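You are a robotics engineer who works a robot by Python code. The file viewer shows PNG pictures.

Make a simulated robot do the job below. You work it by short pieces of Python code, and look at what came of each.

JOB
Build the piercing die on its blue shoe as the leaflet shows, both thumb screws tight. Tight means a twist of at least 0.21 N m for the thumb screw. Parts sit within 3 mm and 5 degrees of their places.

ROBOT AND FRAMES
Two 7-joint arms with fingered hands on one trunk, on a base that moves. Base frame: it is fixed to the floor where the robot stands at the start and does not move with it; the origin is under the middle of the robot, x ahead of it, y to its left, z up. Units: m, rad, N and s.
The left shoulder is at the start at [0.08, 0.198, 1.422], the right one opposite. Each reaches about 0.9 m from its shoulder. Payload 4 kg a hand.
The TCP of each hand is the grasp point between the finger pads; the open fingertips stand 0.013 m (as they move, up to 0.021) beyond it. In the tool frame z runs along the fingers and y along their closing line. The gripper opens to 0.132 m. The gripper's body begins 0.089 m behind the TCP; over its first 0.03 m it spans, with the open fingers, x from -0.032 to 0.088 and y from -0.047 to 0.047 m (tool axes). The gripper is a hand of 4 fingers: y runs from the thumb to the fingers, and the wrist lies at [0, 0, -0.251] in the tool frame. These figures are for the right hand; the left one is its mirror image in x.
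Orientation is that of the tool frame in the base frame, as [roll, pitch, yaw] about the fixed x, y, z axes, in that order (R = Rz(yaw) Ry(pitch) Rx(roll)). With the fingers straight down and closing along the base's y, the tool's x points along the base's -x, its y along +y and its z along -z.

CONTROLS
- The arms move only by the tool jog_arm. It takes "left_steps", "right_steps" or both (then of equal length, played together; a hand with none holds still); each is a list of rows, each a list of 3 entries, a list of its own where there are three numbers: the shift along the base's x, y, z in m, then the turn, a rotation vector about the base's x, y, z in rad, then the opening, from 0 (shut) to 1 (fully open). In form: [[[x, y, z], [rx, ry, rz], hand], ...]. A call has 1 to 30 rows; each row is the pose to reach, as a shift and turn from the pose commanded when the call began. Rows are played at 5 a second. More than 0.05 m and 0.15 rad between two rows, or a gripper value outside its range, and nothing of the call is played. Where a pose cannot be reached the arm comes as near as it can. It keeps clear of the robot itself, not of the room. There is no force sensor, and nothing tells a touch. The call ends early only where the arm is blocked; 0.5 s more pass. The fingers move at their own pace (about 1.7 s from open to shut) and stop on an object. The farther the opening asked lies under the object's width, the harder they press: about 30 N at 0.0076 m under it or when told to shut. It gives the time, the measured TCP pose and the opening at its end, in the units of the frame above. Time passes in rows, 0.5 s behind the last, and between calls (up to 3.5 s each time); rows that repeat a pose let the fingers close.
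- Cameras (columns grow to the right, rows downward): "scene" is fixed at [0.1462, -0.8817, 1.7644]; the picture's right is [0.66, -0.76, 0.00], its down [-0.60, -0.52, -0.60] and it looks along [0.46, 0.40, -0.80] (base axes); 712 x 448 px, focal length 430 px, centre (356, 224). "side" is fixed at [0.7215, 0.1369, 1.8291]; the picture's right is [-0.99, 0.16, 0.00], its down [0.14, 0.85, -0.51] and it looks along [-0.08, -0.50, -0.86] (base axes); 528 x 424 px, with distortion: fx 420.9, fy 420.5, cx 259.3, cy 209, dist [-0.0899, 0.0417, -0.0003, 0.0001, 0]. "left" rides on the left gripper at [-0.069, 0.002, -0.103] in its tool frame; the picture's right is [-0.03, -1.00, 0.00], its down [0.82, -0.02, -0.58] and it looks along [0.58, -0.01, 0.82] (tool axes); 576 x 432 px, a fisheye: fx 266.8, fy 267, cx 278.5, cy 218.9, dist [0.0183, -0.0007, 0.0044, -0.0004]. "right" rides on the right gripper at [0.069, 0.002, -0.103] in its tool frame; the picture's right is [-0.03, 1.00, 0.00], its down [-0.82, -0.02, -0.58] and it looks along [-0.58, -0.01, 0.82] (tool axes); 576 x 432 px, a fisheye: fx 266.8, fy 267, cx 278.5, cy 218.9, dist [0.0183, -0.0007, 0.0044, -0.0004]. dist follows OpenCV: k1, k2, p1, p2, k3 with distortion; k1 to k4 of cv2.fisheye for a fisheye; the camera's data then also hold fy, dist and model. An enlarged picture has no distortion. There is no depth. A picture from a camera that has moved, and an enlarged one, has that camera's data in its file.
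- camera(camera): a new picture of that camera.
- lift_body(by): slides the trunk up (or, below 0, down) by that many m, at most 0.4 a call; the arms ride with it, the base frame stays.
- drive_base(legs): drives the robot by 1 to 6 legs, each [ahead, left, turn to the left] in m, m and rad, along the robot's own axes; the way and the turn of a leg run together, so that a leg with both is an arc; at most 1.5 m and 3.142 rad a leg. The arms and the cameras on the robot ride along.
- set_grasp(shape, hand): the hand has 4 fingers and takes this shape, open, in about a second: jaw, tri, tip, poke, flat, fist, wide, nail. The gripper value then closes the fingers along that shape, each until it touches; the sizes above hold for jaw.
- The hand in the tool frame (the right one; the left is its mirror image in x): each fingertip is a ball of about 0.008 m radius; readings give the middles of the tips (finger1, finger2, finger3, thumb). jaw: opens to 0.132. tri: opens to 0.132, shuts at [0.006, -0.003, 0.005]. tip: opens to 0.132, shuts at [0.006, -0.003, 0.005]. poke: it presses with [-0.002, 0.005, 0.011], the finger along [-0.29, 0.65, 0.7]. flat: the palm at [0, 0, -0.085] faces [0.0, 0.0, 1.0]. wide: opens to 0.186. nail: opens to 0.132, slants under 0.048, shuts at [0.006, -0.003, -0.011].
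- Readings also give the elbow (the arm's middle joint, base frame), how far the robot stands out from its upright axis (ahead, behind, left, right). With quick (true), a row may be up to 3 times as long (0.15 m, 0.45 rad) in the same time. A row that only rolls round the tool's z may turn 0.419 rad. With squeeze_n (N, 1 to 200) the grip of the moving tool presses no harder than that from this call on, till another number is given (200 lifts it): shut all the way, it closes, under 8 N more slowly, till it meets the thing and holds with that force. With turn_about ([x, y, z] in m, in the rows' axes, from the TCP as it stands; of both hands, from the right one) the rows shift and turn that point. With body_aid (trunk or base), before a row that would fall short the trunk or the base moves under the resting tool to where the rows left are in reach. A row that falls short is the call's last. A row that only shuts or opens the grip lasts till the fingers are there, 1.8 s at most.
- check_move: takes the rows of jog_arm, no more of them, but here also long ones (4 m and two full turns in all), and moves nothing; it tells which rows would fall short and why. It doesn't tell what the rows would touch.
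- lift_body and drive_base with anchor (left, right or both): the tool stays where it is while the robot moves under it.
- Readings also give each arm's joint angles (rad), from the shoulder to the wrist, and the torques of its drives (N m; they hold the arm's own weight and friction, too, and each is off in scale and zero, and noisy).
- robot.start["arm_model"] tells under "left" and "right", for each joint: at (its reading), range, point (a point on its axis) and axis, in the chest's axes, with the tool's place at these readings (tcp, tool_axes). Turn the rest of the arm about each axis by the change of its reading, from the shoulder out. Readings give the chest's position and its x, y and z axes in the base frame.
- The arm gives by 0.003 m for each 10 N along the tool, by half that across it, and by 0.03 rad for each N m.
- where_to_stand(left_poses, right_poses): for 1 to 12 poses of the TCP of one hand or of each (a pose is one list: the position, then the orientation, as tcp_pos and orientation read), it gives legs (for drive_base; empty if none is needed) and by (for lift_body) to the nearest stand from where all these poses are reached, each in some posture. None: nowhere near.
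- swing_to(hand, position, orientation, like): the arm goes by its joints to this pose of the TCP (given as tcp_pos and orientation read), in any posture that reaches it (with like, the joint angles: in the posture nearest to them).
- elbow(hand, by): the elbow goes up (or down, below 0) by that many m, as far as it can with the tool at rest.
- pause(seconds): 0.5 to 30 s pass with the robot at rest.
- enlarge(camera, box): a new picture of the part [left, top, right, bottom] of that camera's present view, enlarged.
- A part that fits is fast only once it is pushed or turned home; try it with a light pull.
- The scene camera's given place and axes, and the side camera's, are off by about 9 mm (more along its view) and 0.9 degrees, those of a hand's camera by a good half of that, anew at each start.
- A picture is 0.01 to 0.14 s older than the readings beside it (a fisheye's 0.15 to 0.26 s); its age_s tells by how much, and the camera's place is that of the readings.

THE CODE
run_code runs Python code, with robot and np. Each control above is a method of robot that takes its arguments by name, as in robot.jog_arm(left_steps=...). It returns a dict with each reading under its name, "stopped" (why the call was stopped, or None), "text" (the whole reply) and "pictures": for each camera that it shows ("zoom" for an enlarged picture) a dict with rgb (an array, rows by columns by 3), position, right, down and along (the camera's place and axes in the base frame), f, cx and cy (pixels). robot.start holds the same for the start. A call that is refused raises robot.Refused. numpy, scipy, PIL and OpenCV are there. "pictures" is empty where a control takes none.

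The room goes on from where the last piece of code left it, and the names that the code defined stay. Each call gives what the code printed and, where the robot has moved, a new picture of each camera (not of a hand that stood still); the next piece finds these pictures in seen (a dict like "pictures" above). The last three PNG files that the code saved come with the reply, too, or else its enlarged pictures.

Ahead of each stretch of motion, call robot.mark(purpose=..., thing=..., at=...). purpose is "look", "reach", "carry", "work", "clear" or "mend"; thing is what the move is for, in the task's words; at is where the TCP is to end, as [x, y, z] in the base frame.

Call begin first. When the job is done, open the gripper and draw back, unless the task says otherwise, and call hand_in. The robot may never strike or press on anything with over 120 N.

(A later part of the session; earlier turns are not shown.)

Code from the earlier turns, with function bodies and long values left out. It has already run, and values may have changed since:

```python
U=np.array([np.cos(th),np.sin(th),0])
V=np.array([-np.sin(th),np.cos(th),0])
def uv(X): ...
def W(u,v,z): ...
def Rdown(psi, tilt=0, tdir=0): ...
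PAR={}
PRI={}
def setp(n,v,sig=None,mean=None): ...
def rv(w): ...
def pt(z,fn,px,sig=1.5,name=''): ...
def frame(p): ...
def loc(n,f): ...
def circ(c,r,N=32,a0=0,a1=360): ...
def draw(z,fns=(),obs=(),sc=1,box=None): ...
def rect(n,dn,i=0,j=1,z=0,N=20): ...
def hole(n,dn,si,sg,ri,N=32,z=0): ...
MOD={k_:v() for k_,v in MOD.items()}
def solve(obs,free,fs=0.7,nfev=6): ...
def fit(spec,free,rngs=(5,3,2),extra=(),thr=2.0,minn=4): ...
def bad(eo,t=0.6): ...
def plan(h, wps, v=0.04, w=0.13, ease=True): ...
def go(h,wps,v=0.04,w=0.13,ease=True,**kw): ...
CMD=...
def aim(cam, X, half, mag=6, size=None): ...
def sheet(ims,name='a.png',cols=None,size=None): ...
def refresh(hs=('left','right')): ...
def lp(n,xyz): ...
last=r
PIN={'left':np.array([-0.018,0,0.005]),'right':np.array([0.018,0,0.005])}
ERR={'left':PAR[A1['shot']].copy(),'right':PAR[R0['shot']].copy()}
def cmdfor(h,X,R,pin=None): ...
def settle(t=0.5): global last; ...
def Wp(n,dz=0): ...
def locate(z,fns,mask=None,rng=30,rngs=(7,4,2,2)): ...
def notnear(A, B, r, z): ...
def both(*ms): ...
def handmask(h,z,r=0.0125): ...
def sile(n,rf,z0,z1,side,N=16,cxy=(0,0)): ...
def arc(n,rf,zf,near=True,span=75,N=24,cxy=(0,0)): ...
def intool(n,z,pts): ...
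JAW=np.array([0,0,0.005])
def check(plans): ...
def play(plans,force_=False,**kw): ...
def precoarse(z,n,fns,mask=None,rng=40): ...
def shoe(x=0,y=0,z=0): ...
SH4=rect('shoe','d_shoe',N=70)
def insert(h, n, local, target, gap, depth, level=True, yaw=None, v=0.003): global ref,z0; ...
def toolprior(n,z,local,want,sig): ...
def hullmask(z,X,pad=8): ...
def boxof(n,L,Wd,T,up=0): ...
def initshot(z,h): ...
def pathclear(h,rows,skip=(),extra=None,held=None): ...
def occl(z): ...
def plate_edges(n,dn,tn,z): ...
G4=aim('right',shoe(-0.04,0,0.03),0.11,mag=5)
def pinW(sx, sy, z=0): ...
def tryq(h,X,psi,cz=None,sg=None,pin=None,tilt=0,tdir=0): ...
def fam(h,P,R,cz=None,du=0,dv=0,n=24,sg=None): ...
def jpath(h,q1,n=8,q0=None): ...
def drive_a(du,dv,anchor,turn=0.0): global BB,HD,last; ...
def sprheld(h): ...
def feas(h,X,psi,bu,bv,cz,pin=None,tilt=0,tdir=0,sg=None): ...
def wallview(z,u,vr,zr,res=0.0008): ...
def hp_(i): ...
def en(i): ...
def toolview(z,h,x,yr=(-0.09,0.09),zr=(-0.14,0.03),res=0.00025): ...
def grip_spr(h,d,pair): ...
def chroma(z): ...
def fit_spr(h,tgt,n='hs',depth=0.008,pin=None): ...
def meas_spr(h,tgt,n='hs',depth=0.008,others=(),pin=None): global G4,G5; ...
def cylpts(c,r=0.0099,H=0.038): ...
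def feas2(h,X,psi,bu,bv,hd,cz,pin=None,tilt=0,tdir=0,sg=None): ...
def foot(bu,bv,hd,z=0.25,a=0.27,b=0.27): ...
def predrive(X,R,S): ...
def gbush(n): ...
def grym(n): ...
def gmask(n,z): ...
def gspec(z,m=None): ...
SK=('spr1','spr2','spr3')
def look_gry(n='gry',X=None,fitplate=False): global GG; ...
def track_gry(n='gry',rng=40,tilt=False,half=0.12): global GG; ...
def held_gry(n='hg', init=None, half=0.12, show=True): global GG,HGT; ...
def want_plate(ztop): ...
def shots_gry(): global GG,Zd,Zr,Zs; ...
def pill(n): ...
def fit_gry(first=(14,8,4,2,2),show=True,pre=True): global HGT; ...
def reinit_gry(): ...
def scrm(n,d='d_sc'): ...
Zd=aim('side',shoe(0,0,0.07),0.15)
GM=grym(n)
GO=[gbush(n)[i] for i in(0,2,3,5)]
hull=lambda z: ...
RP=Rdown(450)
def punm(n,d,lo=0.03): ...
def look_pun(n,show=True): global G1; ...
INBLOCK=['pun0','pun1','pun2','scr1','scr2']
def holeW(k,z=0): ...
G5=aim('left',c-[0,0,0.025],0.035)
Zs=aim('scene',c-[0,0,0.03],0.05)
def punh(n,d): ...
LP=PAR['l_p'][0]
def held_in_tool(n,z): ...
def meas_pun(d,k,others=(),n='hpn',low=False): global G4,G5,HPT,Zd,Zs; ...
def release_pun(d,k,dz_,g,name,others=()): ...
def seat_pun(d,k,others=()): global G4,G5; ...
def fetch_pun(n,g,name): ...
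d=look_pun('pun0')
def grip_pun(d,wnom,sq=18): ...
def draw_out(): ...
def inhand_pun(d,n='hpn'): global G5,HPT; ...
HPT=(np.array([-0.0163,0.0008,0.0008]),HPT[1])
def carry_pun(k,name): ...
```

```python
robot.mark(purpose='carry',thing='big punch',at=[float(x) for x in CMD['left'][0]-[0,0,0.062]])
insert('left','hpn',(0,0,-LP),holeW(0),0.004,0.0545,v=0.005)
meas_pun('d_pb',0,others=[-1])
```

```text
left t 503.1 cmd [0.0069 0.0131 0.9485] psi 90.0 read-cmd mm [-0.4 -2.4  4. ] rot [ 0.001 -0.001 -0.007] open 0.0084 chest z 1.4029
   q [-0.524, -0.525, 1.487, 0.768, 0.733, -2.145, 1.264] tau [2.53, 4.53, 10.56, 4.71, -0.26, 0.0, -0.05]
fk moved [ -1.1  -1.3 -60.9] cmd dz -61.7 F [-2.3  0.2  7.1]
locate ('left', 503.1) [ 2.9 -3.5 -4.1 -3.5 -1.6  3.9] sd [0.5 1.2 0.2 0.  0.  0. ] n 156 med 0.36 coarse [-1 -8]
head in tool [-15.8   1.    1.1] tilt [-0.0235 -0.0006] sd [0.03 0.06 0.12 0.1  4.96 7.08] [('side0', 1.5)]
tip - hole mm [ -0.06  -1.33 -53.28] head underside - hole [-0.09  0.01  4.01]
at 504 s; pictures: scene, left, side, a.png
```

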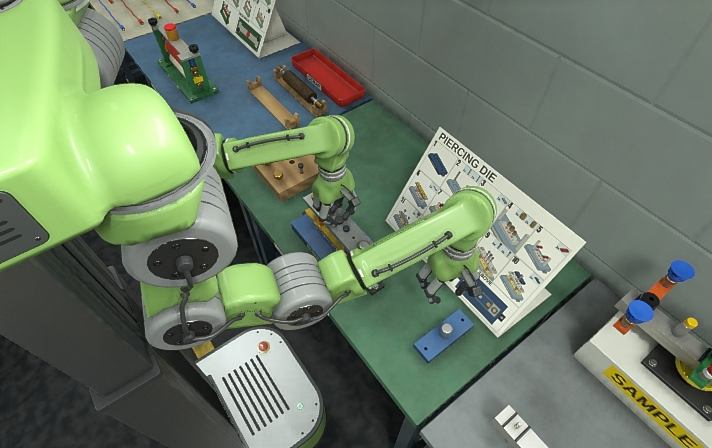

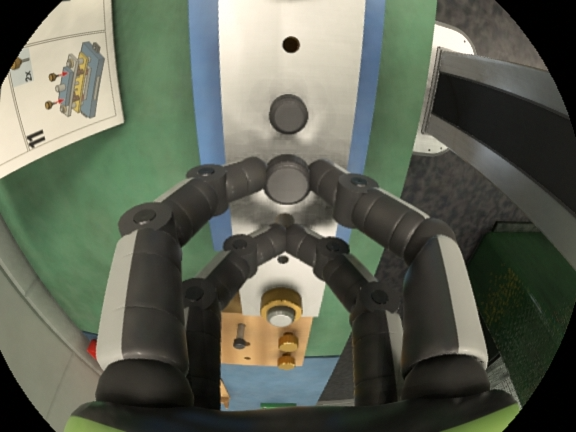

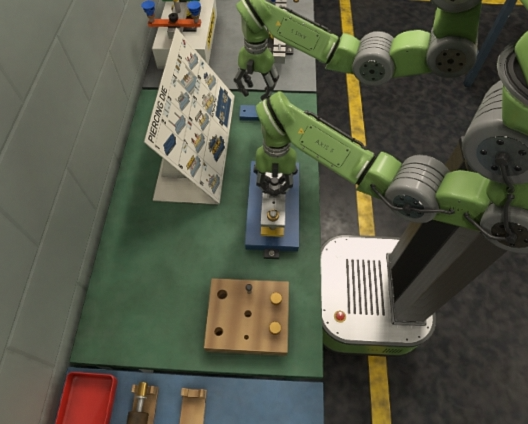

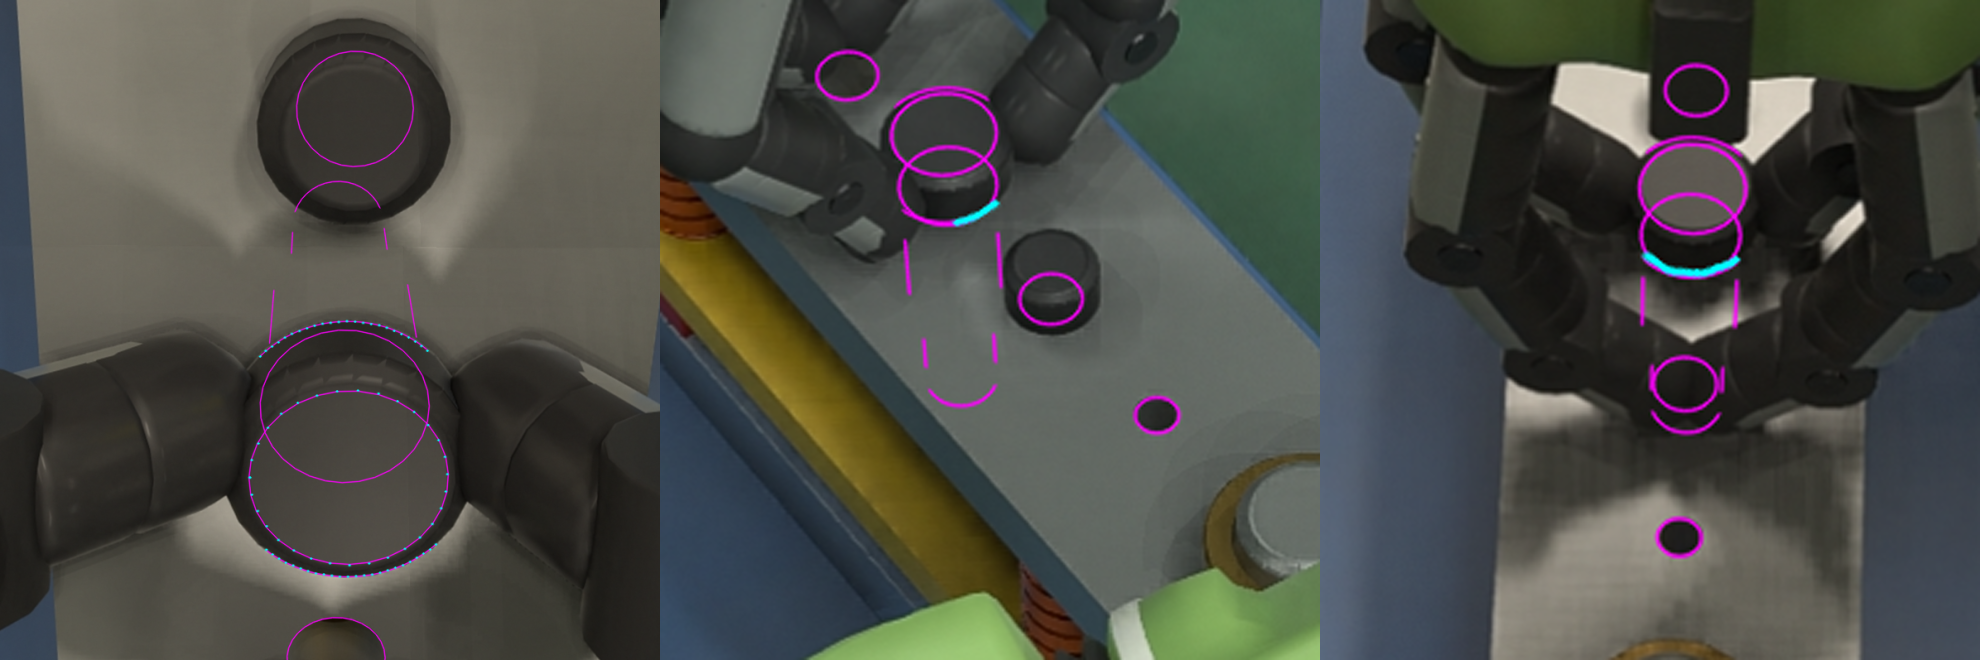

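```python
p,R,_=CMD['left']
robot.mark(purpose='clear',thing='big punch',at=[float(x) for x in p+[0,0,0.02]])
play({'left':[(p,R,0.036),(p,R,0.036)]}); print(last['left_fingertips'])
seat_pun('d_pb',0,[-1])
```

```text
left t 505.7 cmd [0.0069 0.0131 0.9485] psi 90.0 read-cmd mm [-0.4 -2.2  1.9] rot [ 0.001 -0.001 -0.007] open 0.042 chest z 1.4017
   q [-0.522, -0.522, 1.484, 0.766, 0.731, -2.142, 1.26] tau [1.75, 4.44, 11.34, 5.44, -0.13, 0.04, 0.0]
[[-0.0178, 0.0291, 0.0052], [0.0178, 0.0284, 0.0053], [0.0181, -0.0292, 0.0053], [-0.0192, -0.0257, 0.0051]]
locate ('left', 505.7) [ 2.8 -2.4 -5.3 -2.7 -1.6  2.3] sd [0.6 1.3 0.2 0.  0.  0. ] n 210 med 0.21 coarse [6 5]
head underside - holder top mm [0.11 0.03 0.1 ] [0.03 0.05 0.1  0.1 ]
at 506 s; pictures: scene, left, side, a.png
```

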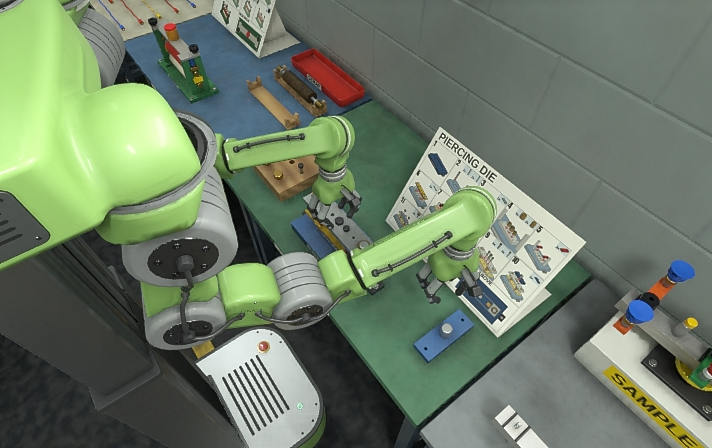

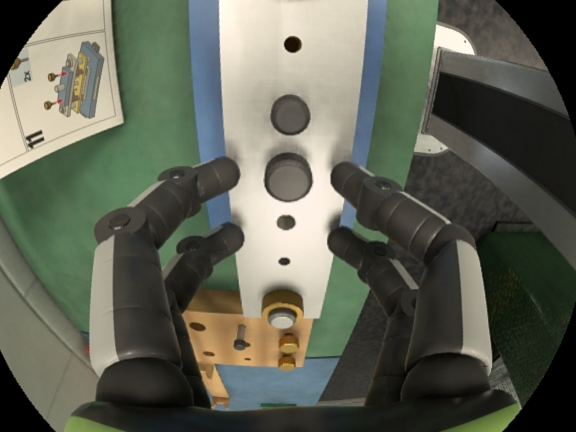

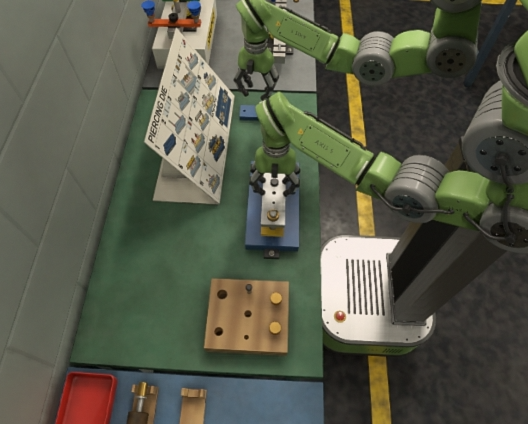

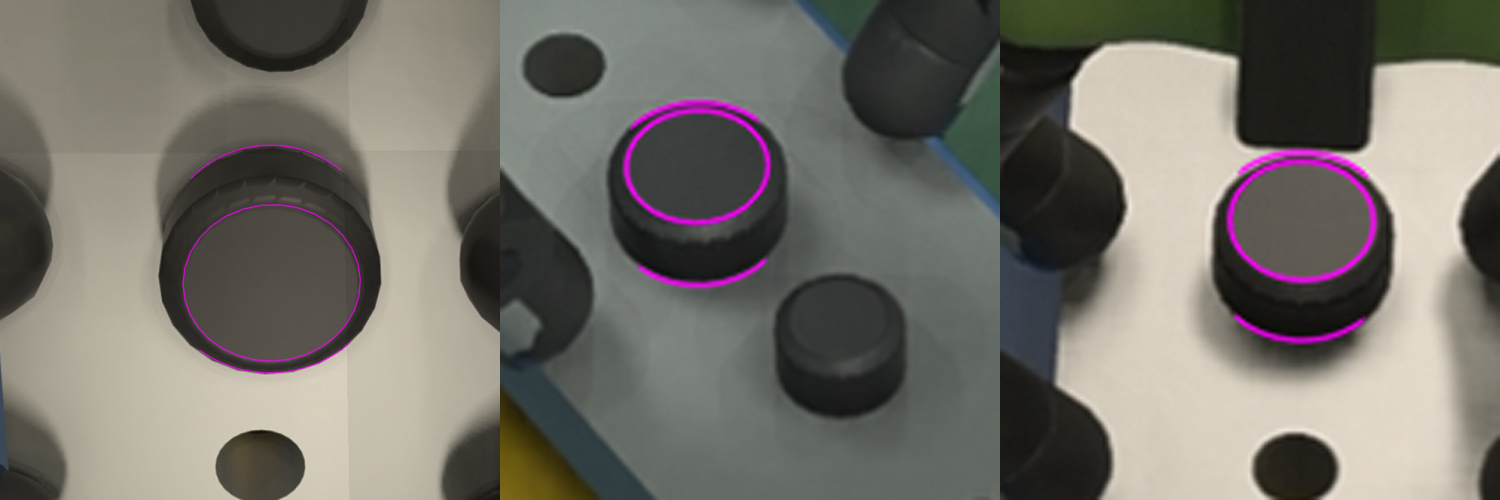

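```python
ERRW=np.array([0.004,-0.005,-0.005,-0.0036,-0.0008,0.0022]); PD=0.004
def fetch_pun(n,g,name):
    p=CMD['left'][0]; ERR['left']=ERRW.copy(); H=cmdfor('left',Wp(n,0.014),RP)
    robot.mark(purpose='reach',thing=name,at=[float(x) for x in H])
    rl=plan('left',[(p+[0,0,0.024],RP,None,0.015),(W(0.03,uv(p)[1]+0.025,0.99),RP,g),(W(0.05,0.14,0.988),RP,g),(H+[0,0,0.035]-0.03*V,RP,g),(H,RP,g,0.018)],v=0.045)
    pathclear('left',rl,skip=SK); play({'left':rl}); look_pun(n,False)
    go('left',[(cmdfor('left',Wp(n,-PD),RP),RP,g)],v=0.008); return look_pun(n)
d=fetch_pun('pun1',0.03,'small punch')
```

```text
{'pB': (20, 4), 'wood': (38, 10), 'pun': (10, 10)} rows 11
left t 509.2 cmd [0.0569 0.2799 0.9103] psi 90.0 read-cmd mm [-0.8 -1.   1.2] rot [-0.001 -0.001 -0.005] open 0.03 chest z 1.4024
   q [0.208, -0.433, 1.293, 0.817, 0.695, -2.058, 0.485] tau [2.22, 6.49, 12.09, 5.85, -0.21, 0.11, 0.03]
locate ('left', 509.2) [ 4.2 -6.8 -2.1 -3.1  0.   1.2] sd [2.5 2.2 1.2 0.1 0.1 0.2] n 84 med 0.47 coarse [ 5 -5]
target - pinch (tool) mm [-1.  -0.5 17. ]
left t 510.8 cmd [0.0565 0.279  0.8932] psi 90.0 read-cmd mm [-1.4 -1.6  2.3] rot [-0.001 -0.001 -0.005] open 0.03 chest z 1.4024
   q [0.202, -0.421, 1.248, 0.812, 0.667, -2.005, 0.463] tau [2.68, 5.61, 12.47, 6.09, -0.26, 0.17, -0.02]
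locate ('left', 510.8) [ 5.5 -6.8 -2.1 -3.8 -1.   2.3] sd [2.7 2.8 3.  0.1 0.1 0.2] n 77 med 0.46 coarse [-8  7]
target - pinch (tool) mm [1.1 0.5 1.1]
at 511 s; pictures: scene, left, side, t.png, a.png
```

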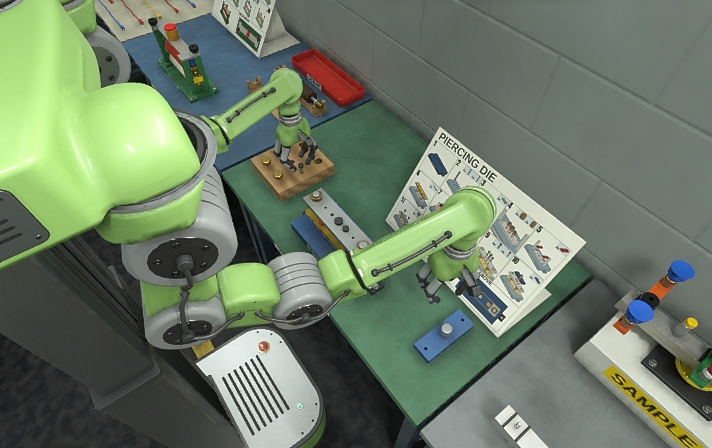

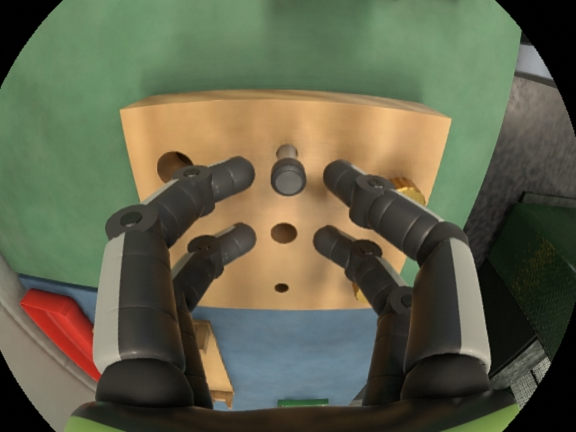

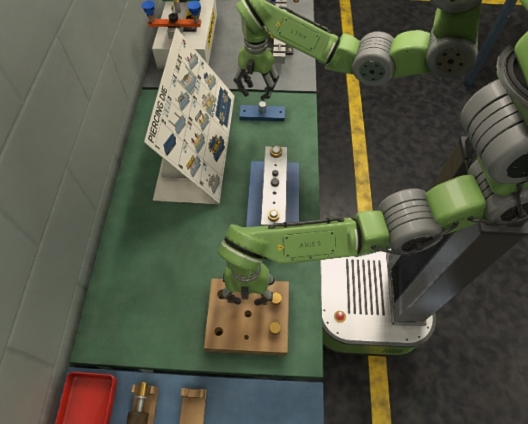

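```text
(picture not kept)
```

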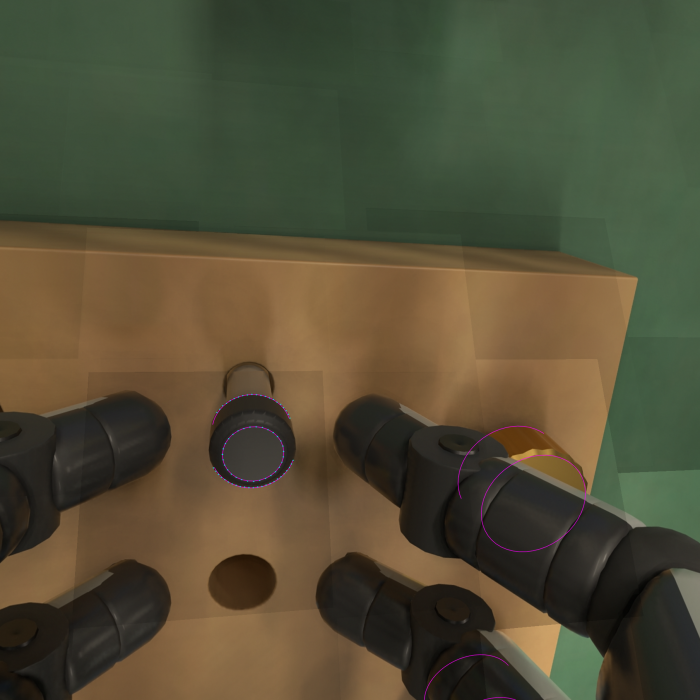

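```python
CMD0=CMD['left']
P=CMD['left'][0]+d*[0.8,0.8,0.6]; R=CMD['left'][1]
play({'left':[(P,R,0.026),(P,R,0.0),(P,R,0.0),(P,R,0.0)]},squeeze_n=15)
for i in range(4):
    f=np.array(last['left_fingertips']); w=np.ptp(f[f[:,0]<0,1]); ws=np.ptp(f[f[:,0]>0,1]); print('pair',round(w,4),'spare',round(ws,4))
    if w<0.031 and ws<0.0155: break
    settle(0.7)
else: raise RuntimeError('no squeeze')
if w<0.021: raise RuntimeError('missed')
robot.mark(purpose='carry',thing='small punch',at=[float(x) for x in holeW(1,0.075)])
draw_out()
f=np.array(last['left_fingertips'])
if np.ptp(f[f[:,0]<0,1])<0.021: raise RuntimeError('lost')
HPT=(np.array([-0.018,0.0009,0.0006]),np.diag([1.,-1,-1]))
carry_pun(1,'small punch'); INBLOCK.remove('pun1')
meas_pun('d_ps',1,others=[-1,0])
```

```text
left t 513.4 cmd [0.0569 0.2799 0.8926] psi 90.0 read-cmd mm [-0.2 -1.5  1.5] rot [-0.001 -0.001 -0.005] open 0.0073 chest z 1.4024
   q [0.204, -0.414, 1.243, 0.808, 0.663, -2.0, 0.459] tau [2.28, 6.49, 12.57, 6.1, -0.18, 0.15, 0.01]
pair 0.027 spare 0.0117
left t 515.3 cmd [0.0569 0.2759 0.9676] psi 90.0 read-cmd mm [-2.3 -1.3  1.9] rot [ 0.    -0.003 -0.005] open 0.0074 chest z 1.4024
   q [0.195, -0.497, 1.48, 0.805, 0.798, -2.231, 0.6] tau [2.62, 5.82, 12.75, 5.45, -0.12, 0.02, 0.04]
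pair 0.0261 [[-0.0178, 0.0141, 0.0044], [0.018, 0.0056, 0.0045], [0.0185, -0.0051, 0.0042], [-0.0192, -0.012, 0.0048]]
{'pB': (22, 6)} rows 11
left t 517.7 cmd [0.0072 0.0434 1.0101] psi 90.0 read-cmd mm [-2.9 -3.1  1.9] rot [ 0.001 -0.004 -0.005] open 0.0076 chest z 1.4024
   q [-0.447, -0.632, 1.667, 0.822, 0.883, -2.358, 1.328] tau [2.71, 4.91, 13.0, 6.2, -0.11, 0.21, -0.04]
locate ('left', 517.7) [ 3.4 -5.3 -3.4 -3.4 -3.3  3. ] sd [1.9 2.4 0.4 0.2 0.2 0.1] n 73 med 0.08 coarse [ 5 22]
head in tool [-16.5   1.7   1.1] tilt [0.0391 0.0206] sd [0.03 0.05 0.1  0.1  0.84 0.7 ] [('left0', 1.1), ('left4', 1.2), ('left5', 1.6), ('scene0', 2.1)]
tip - hole mm [0.18 1.57 7.6 ] head underside - hole [ 1.36 -0.67 64.85]
at 518 s; pictures: scene, left, side, a.png
```

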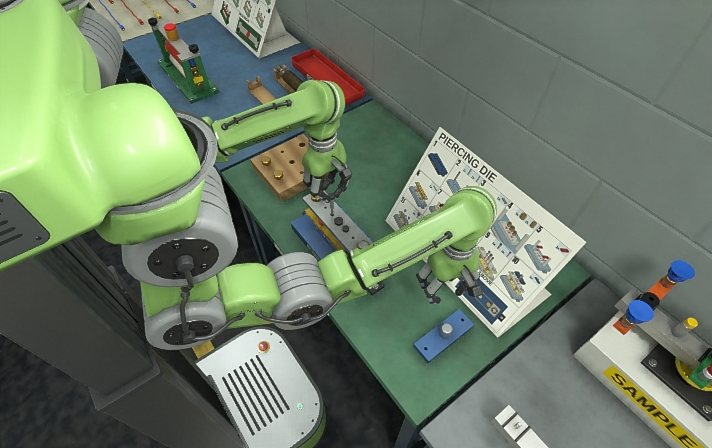

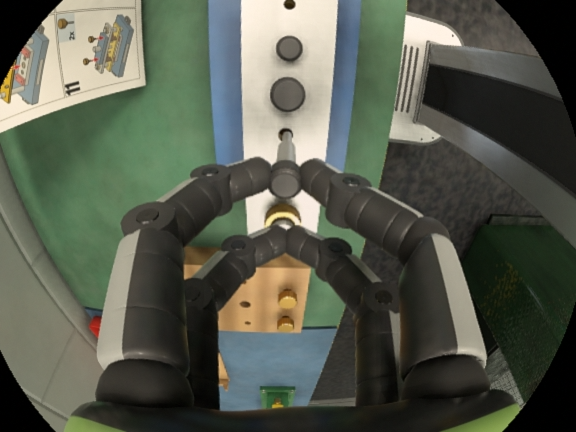

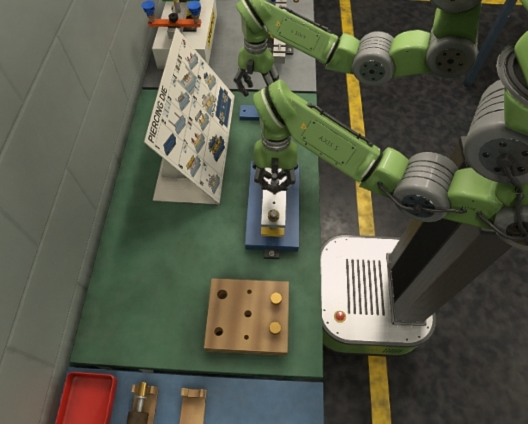

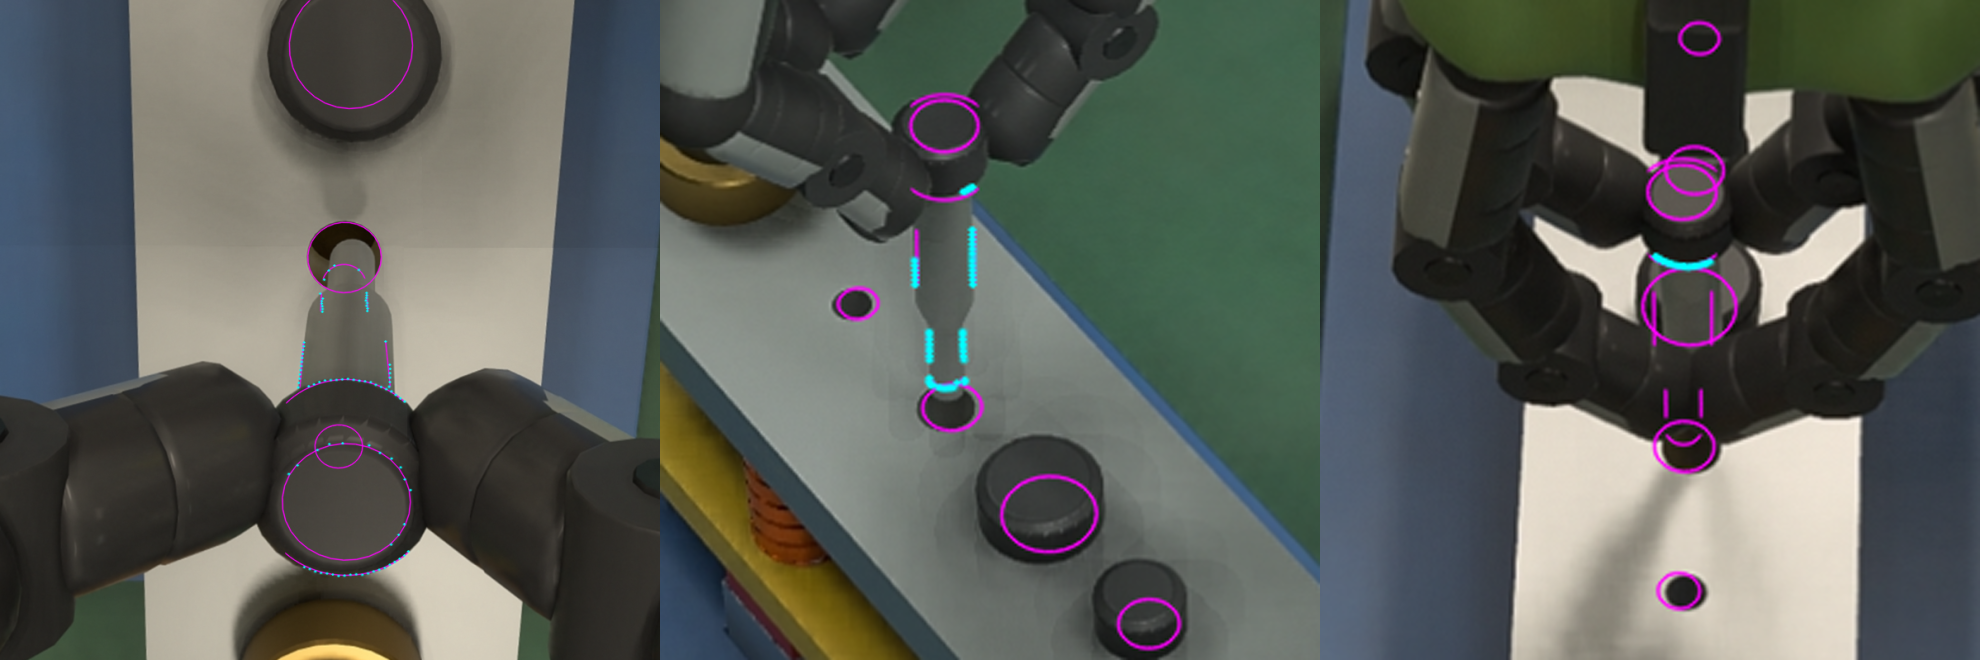

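```python
def refit_holder(G,heads=(),extra=None,top=None):
    n='gS'; Zs=aim('scene',shoe(0,0,0.07),0.15); Zd=aim('side',shoe(0,0,0.07),0.15)
    hull=lambda z:hullmask(z,boxof(n,0.245,0.062,0.015,0.001),6)
    def hm(z): return both(gmask(n,z),*([notnear(holeW(j),holeW(j,0.008),0.013,z) for j in heads]+([notnear(top,top-[0,0,0.066],0.011,z)] if top is not None else [])+([extra(z)] if extra else [])))
    h=G['cam']
    PRI[n]=(PAR[n].copy(),np.array([0.001,0.001,0.0003,0.005,0.001,0.001])); PRI[G['shot']]=(PAR[G['shot']].copy(),np.array([0.01]*3+[0.004]*3))
    spec=[(G,GM,both(handmask(h,G),hm(G))),(G,GO,handmask(h,G)),(G,SH4,both(handmask(h,G),hull(G)))]
    for z in(Zs,Zd): spec+=[(z,GM+plate_edges(n,'d_gry','t_gry',z),both(occl(z),hm(z))),(z,GO,occl(z))]
    eo,sd=fit(spec,[n,G['shot']],(6,3,2)); ERR[h]=PAR[G['shot']].copy(); print('holder',PAR[n],'ERR',np.round(ERR[h]*1000,1),bad(eo,1.0))
top=frame(PAR['hpn'])[0]; refit_holder(G4,(-1,0),top=top)
n='hpn'; M=punh(n,'d_ps'); s=G5['rgb'].shape[0]/660
tp=toolprior(n,G5,(0,0,0),PIN['left']-[0,0,0.004],[0.003,0.003,0.002])
PRI[n]=(PAR[n].copy(),np.array([0.004]*3+[1e-4,0.1,0.1]))
solve([pt(G5,lp(n,(0,0,-LP)),(352*s,259*s),2),pt(G5,lp(n,(0,0,0.0012)),(341*s,503*s),2),tp],[n])
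up=lambda q,X:X[:,2]>PAR['gS'][2]+0.001
eo,sd=fit([(G5,M,up),(Zs,M[2:],both(occl(Zs),up)),(Zd,M[2:],both(occl(Zd),up))],[n],(6,4,3,2),extra=[tp],thr=1.0)
HPT=held_in_tool(n,G5); o,Rn=frame(PAR[n])
print('head in tool',np.round(HPT[0]*1000,1),'tilt',PAR[n][4:],bad(eo,1.0)); print('tip - hole mm',np.round((uv(o+Rn@[0,0,-LP])-uv(holeW(1)))*1000,2))
sheet([draw(z,M+GM[4:],eo) for z in(G5,Zs,Zd)],'a.png',3,660)
```

```text
holder [ 0.0037 -0.0049  0.9387  1.5788 -0.0001 -0.0003] ERR [ 1.2 -6.  -3.  -4.6 -2.6  3.1] [('left3', 1.2)]
head in tool [-16.5   2.2   0.2] tilt [-0.0211  0.0397] [('left3', 1.8), ('left4', 1.8)]
tip - hole mm [-0.75 -2.29  8.49]
at 518 s; pictures: a.png
```

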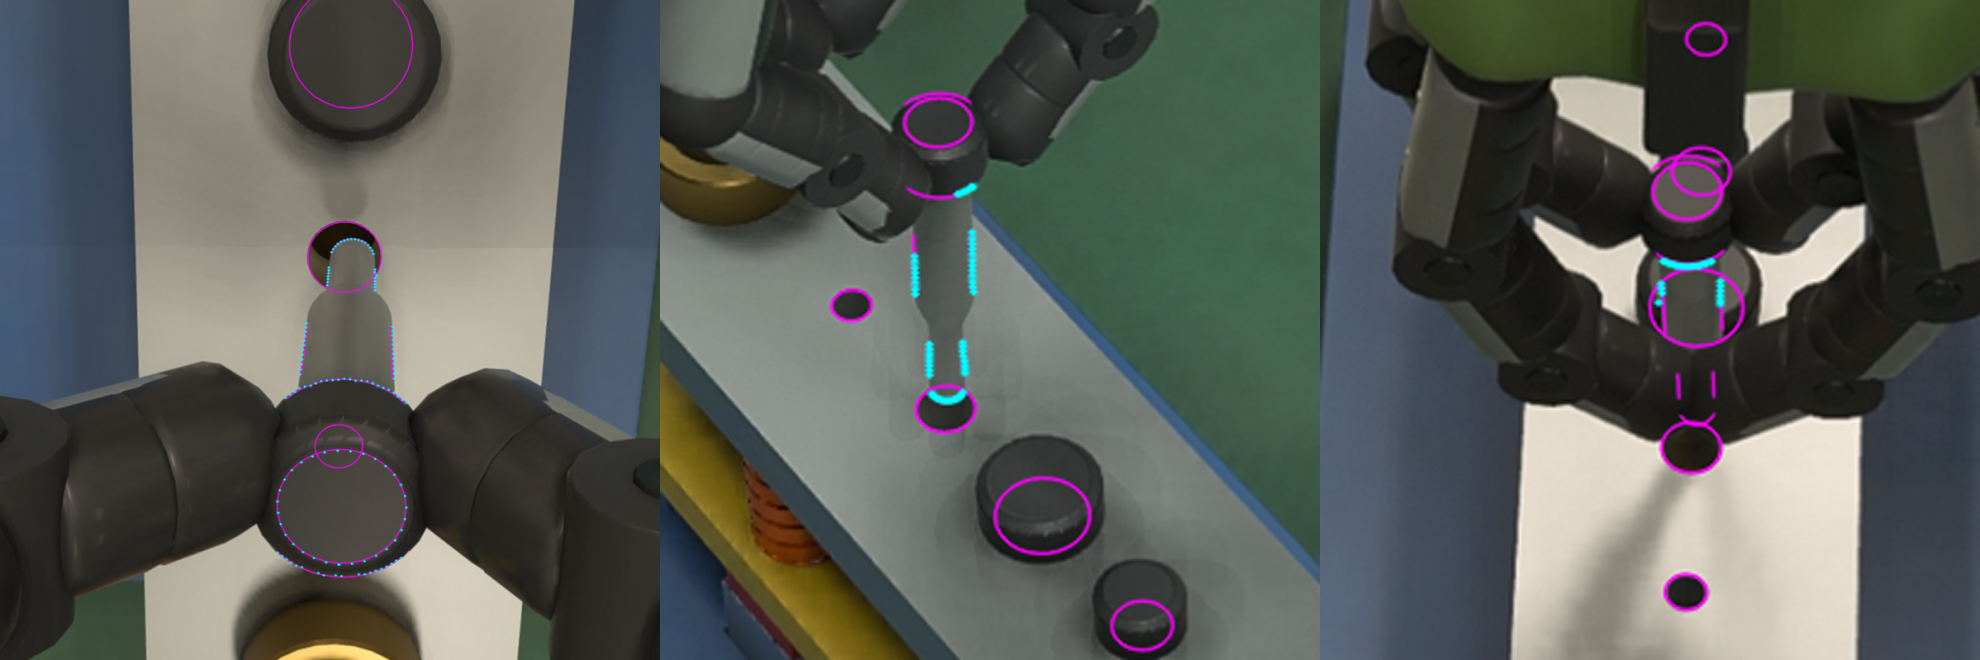

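```python
robot.mark(purpose='carry',thing='small punch',at=[float(x) for x in CMD['left'][0]-[0,0,0.062]])
insert('left','hpn',(0,0,-LP),holeW(1),0.005,0.054,v=0.005)
meas_pun('d_ps',1,others=[-1,0])
```

```text
left t 521.6 cmd [0.0053 0.0443 0.9479] psi 90.0 read-cmd mm [-0.6 -2.7  1.8] rot [ 0.001  0.001 -0.004] open 0.0066 chest z 1.4029
   q [-0.468, -0.62, 1.477, 0.894, 0.71, -2.14, 1.203] tau [3.4, 3.02, 10.67, 5.15, -0.75, -0.34, -0.05]
fk moved [ -0.6   1.1 -61.4] cmd dz -62.2 F [-0.9 -2.6  4.3]
locate ('left', 521.6) [ 1.5 -2.8 -4.  -4.3 -3.   3.5] sd [0.5 1.4 0.3 0.  0.  0. ] n 106 med 0.33 coarse [3 2]
head in tool [-15.4   1.8  -0.2] tilt [-0.0334 -0.0189] sd [0.03 0.06 0.09 0.1  5.42 9.37] []
tip - hole mm [  1.21  -1.33 -53.19] head underside - hole [0.13 0.58 4.07]
at 522 s; pictures: scene, left, side, a.png
```

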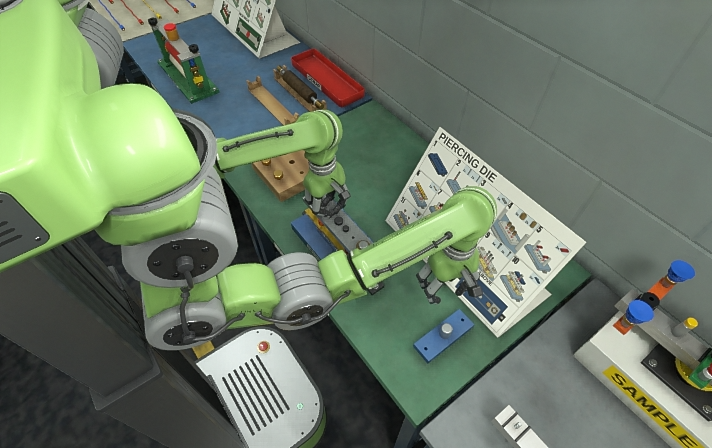

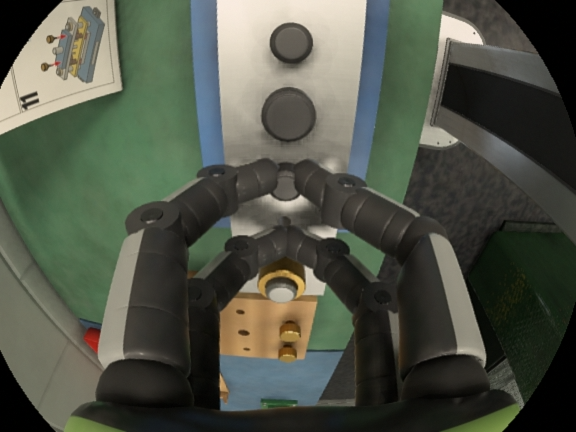

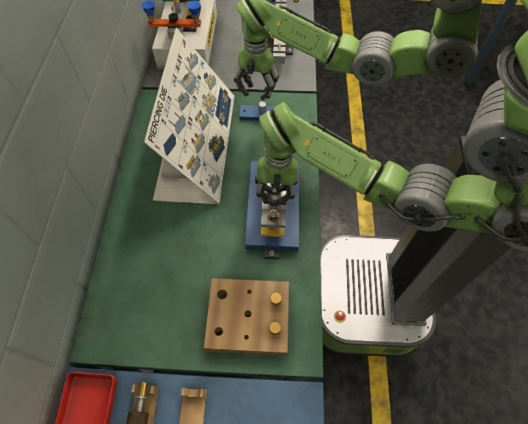

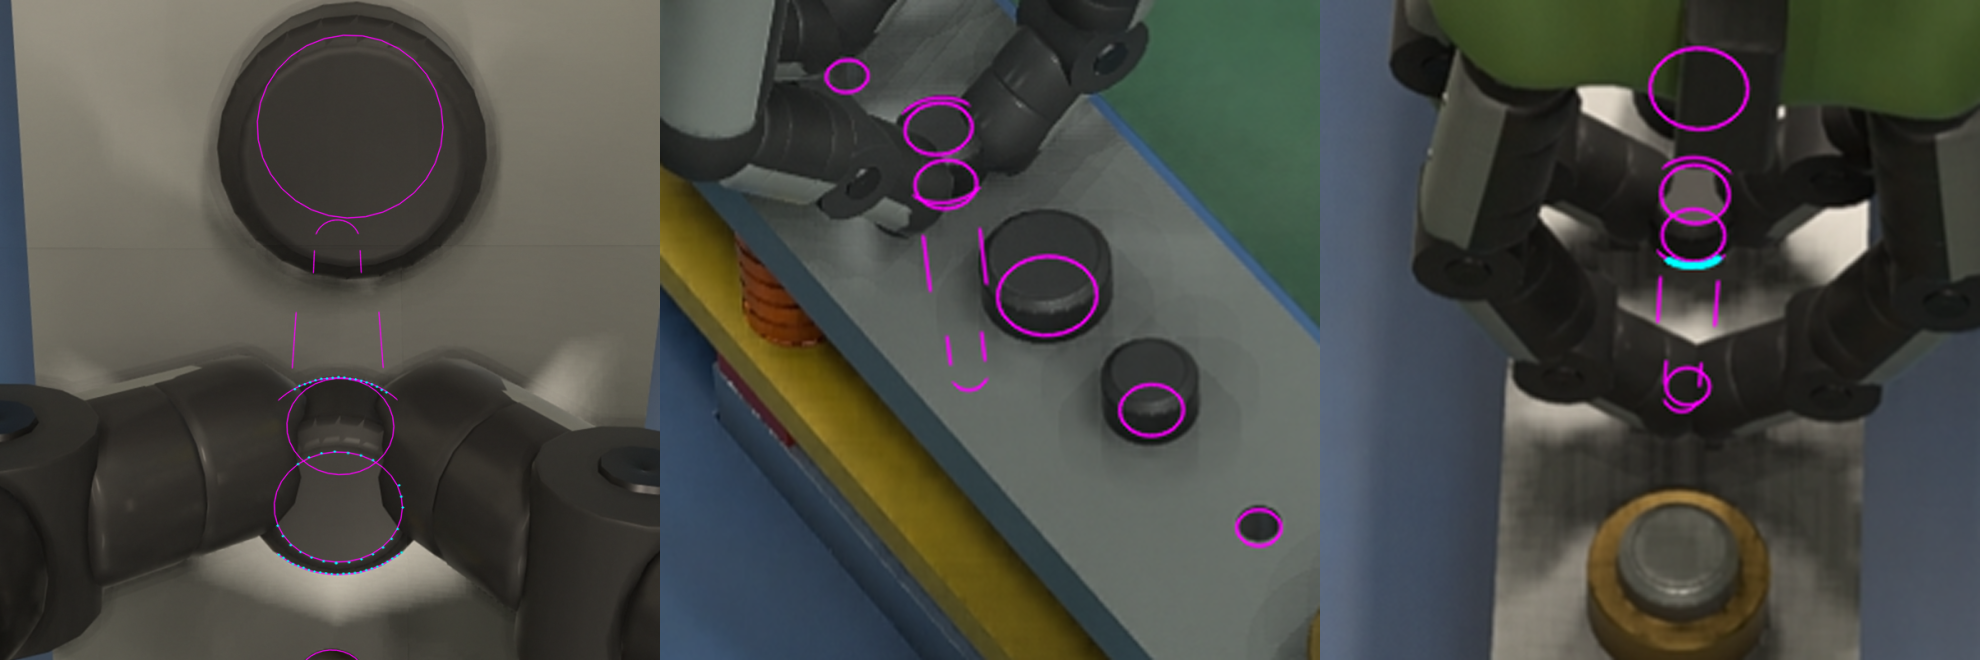

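```python
p,R,_=CMD['left']
robot.mark(purpose='clear',thing='small punch',at=[float(x) for x in p+[0,0,0.02]])
play({'left':[(p,R,0.03),(p,R,0.03)]}); print(last['left_fingertips'])
seat_pun('d_ps',1,[-1,0])
```

```text
left t 523.8 cmd [0.0053 0.0443 0.9479] psi 90.0 read-cmd mm [-2.1 -1.5  2. ] rot [ 0.004  0.004 -0.006] open 0.0289 chest z 1.4029
   q [-0.468, -0.621, 1.478, 0.89, 0.712, -2.145, 1.204] tau [3.39, 4.99, 11.08, 5.03, -0.68, 0.33, 0.0]
[[-0.0182, 0.0156, 0.0027], [0.0181, 0.0073, -0.0005], [0.0178, -0.0081, 0.0004], [-0.0182, -0.0231, 0.0037]]
locate ('left', 523.8) [ 2.8  1.9 -3.6 -5.7 -1.9  3.9] sd [0.6 1.2 0.3 0.  0.  0. ] n 160 med 0.36 coarse [-16  -8]
head underside - holder top mm [-0.24  0.22 -0.24] [0.03 0.06 0.11 0.1 ]
at 524 s; pictures: scene, left, side, a.png
```

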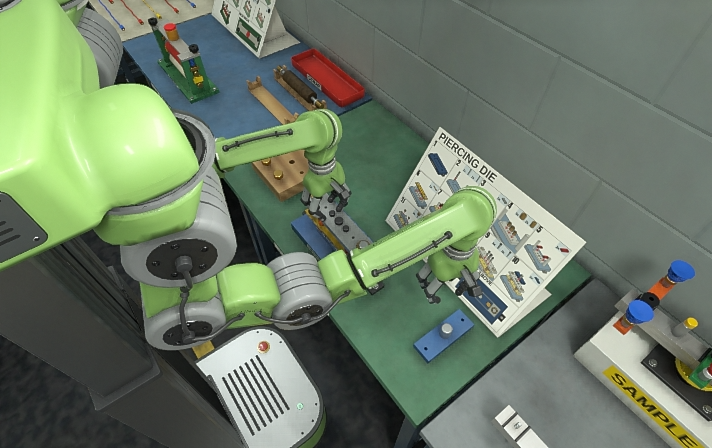

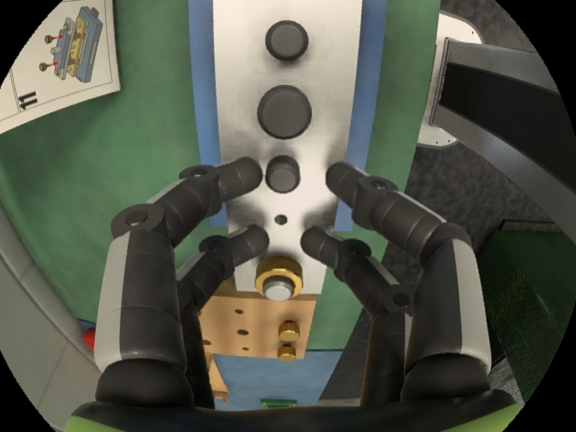

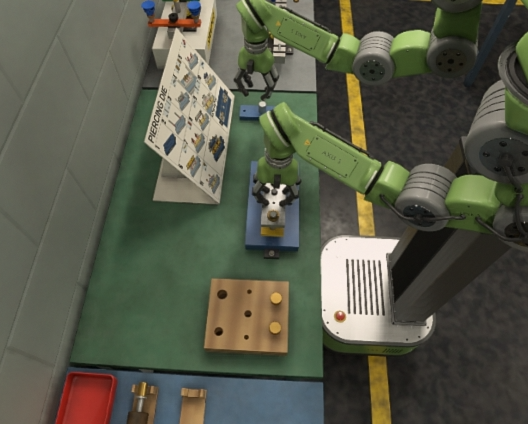

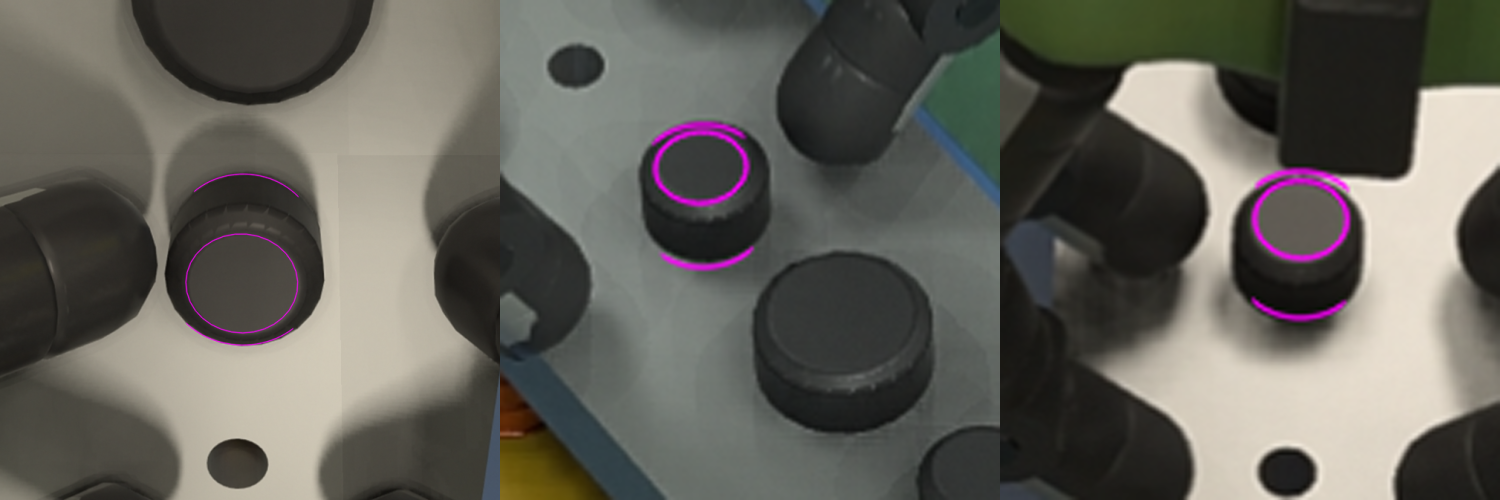

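```python
print(PAR['top'],PAR['d_top'],len(MOD['top']))
setp('t_top',[0.018],[0.002]); setp('d_sh',[0.011,0.0092,0.036],[0.002,0.002,0.005])
def topm(n): d='d_top'; return rect(n,d)+[hole(n,d,2,1,3),hole(n,d,2,-1,3)]
def shankm(n): return [loc(n,lambda P:circ([0,0,P['d_sh'][2]],P['d_sh'][1],32)),arc(n,lambda P:P['d_sh'][0],0.0),sile(n,lambda P:P['d_sh'][0],0.003,lambda P:P['d_sh'][2]-0.004,1,12),sile(n,lambda P:P['d_sh'][0],0.003,lambda P:P['d_sh'][2]-0.004,-1,12)]
def shmask(n,z):
    o,R=frame(PAR[n]); return notnear(o+R@[0,0,0.008],o+R@[0,0,0.028],0.0135,z)
refresh(['right']); Tr=aim('right',Wp('top',0.01),0.09); initshot(Tr,'right'); Ts=aim('scene',Wp('top',0.01),0.09); Td=aim('side',Wp('top',0.01),0.09)
locate(Tr,topm('top'),both(handmask('right',Tr),shmask('top',Tr)),rng=50)
sheet([draw(z,topm('top')+shankm('top')+plate_edges('top','d_top','t_top',z)) for z in(Tr,Ts,Td)],'a.png',3,660)
```

```text
[ 0.0551 -0.348   0.8389  0.006 ] [0.1438 0.0498 0.058  0.0039] 6
locate ('right', 454.4) [ 3.7 -3.9 -4.8 -4.4 -0.7  1.6] sd [2.6 2.5 0.6 0.4 0.4 0.1] n 144 med 0.45 coarse [ -2 -11]
at 524 s; pictures: a.png
```

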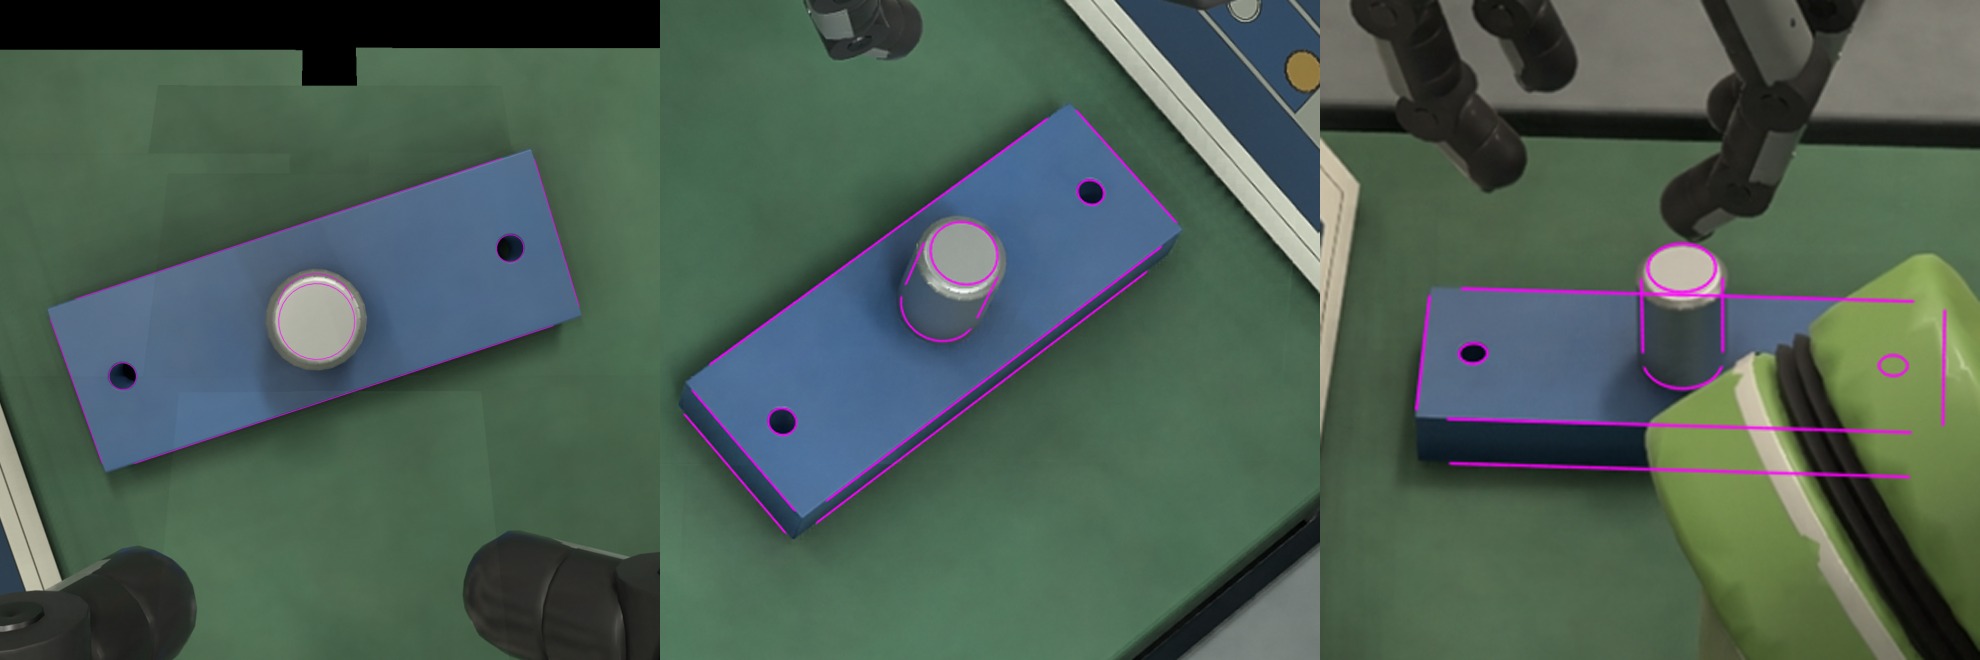

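```python
PAR['d_sh'][:]=[0.012,0.0097,0.035]; PRI['top']=(PAR['top'].copy(),np.array([0.002,0.002,0.001,0.01]))
spec=[]
for z in(Tr,Ts,Td):
    m=handmask('right',z) if z is Tr else occl(z)
    spec+=[(z,topm('top')+plate_edges('top','d_top','t_top',z),both(m,shmask('top',z))),(z,shankm('top')[:1] if z is Tr else shankm('top'),m)]
eo,sd=fit(spec,['top','d_sh','t_top',Tr['shot']],(5,3,2)); ERR['right']=PAR[Tr['shot']].copy(); print(PAR['top'],PAR['d_sh'],PAR['t_top'],bad(eo,0.8))
RT=rv(-ERR['right'][:3])@Rdown(180+np.degrees(PAR['top'][3])); HT=cmdfor('right',Wp('top',0.035),RT,JAW)
rr=plan('right',[(HT+[0,0,0.04]+0.012*V,Rdown(200),0.064),(HT,RT,0.066,0.015)],v=0.025,w=0.14)
RS=Rdown(525); ERR['left']=ERRW.copy(); HS=cmdfor('left',Wp('scr1',0.02),RS,JAW); p=CMD['left'][0]
rl=plan('left',[(p+[0,0,0.025],RP,None,0.013),(p+[0,0,0.045]+0.01*V,RP,0.035),(W(0.01,0.16,0.99),Rdown(480),0.035),(HS+[0,0,0.04]-0.015*V,RS,0.035),(HS,RS,0.035,0.018)],v=0.04,w=0.14)
pathclear('left',rl,skip=SK+('pun',)); pathclear('right',rr,skip=SK)
print(check({'left':rl,'right':rr}))
for P,R in((HS,RS),): print(np.round(fam('left',P,R),2)[[0,-1]])
```

```text
[ 0.0551 -0.348   0.8391  0.0053] [0.0124 0.0104 0.0337] [0.0176] [('right0', 0.8), ('right4', 1.3)]
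{'pB': (21, 1), 'wood': (34, 15)} rows 16
{} rows 11
(True, 'every row is in reach')
[[ 0.25 -0.8   1.58  0.79  0.62 -1.91  1.68]
 [ 0.25  0.19 -0.38  2.18  1.09 -2.63  2.15]]
at 524 s; pictures: scene, side
```

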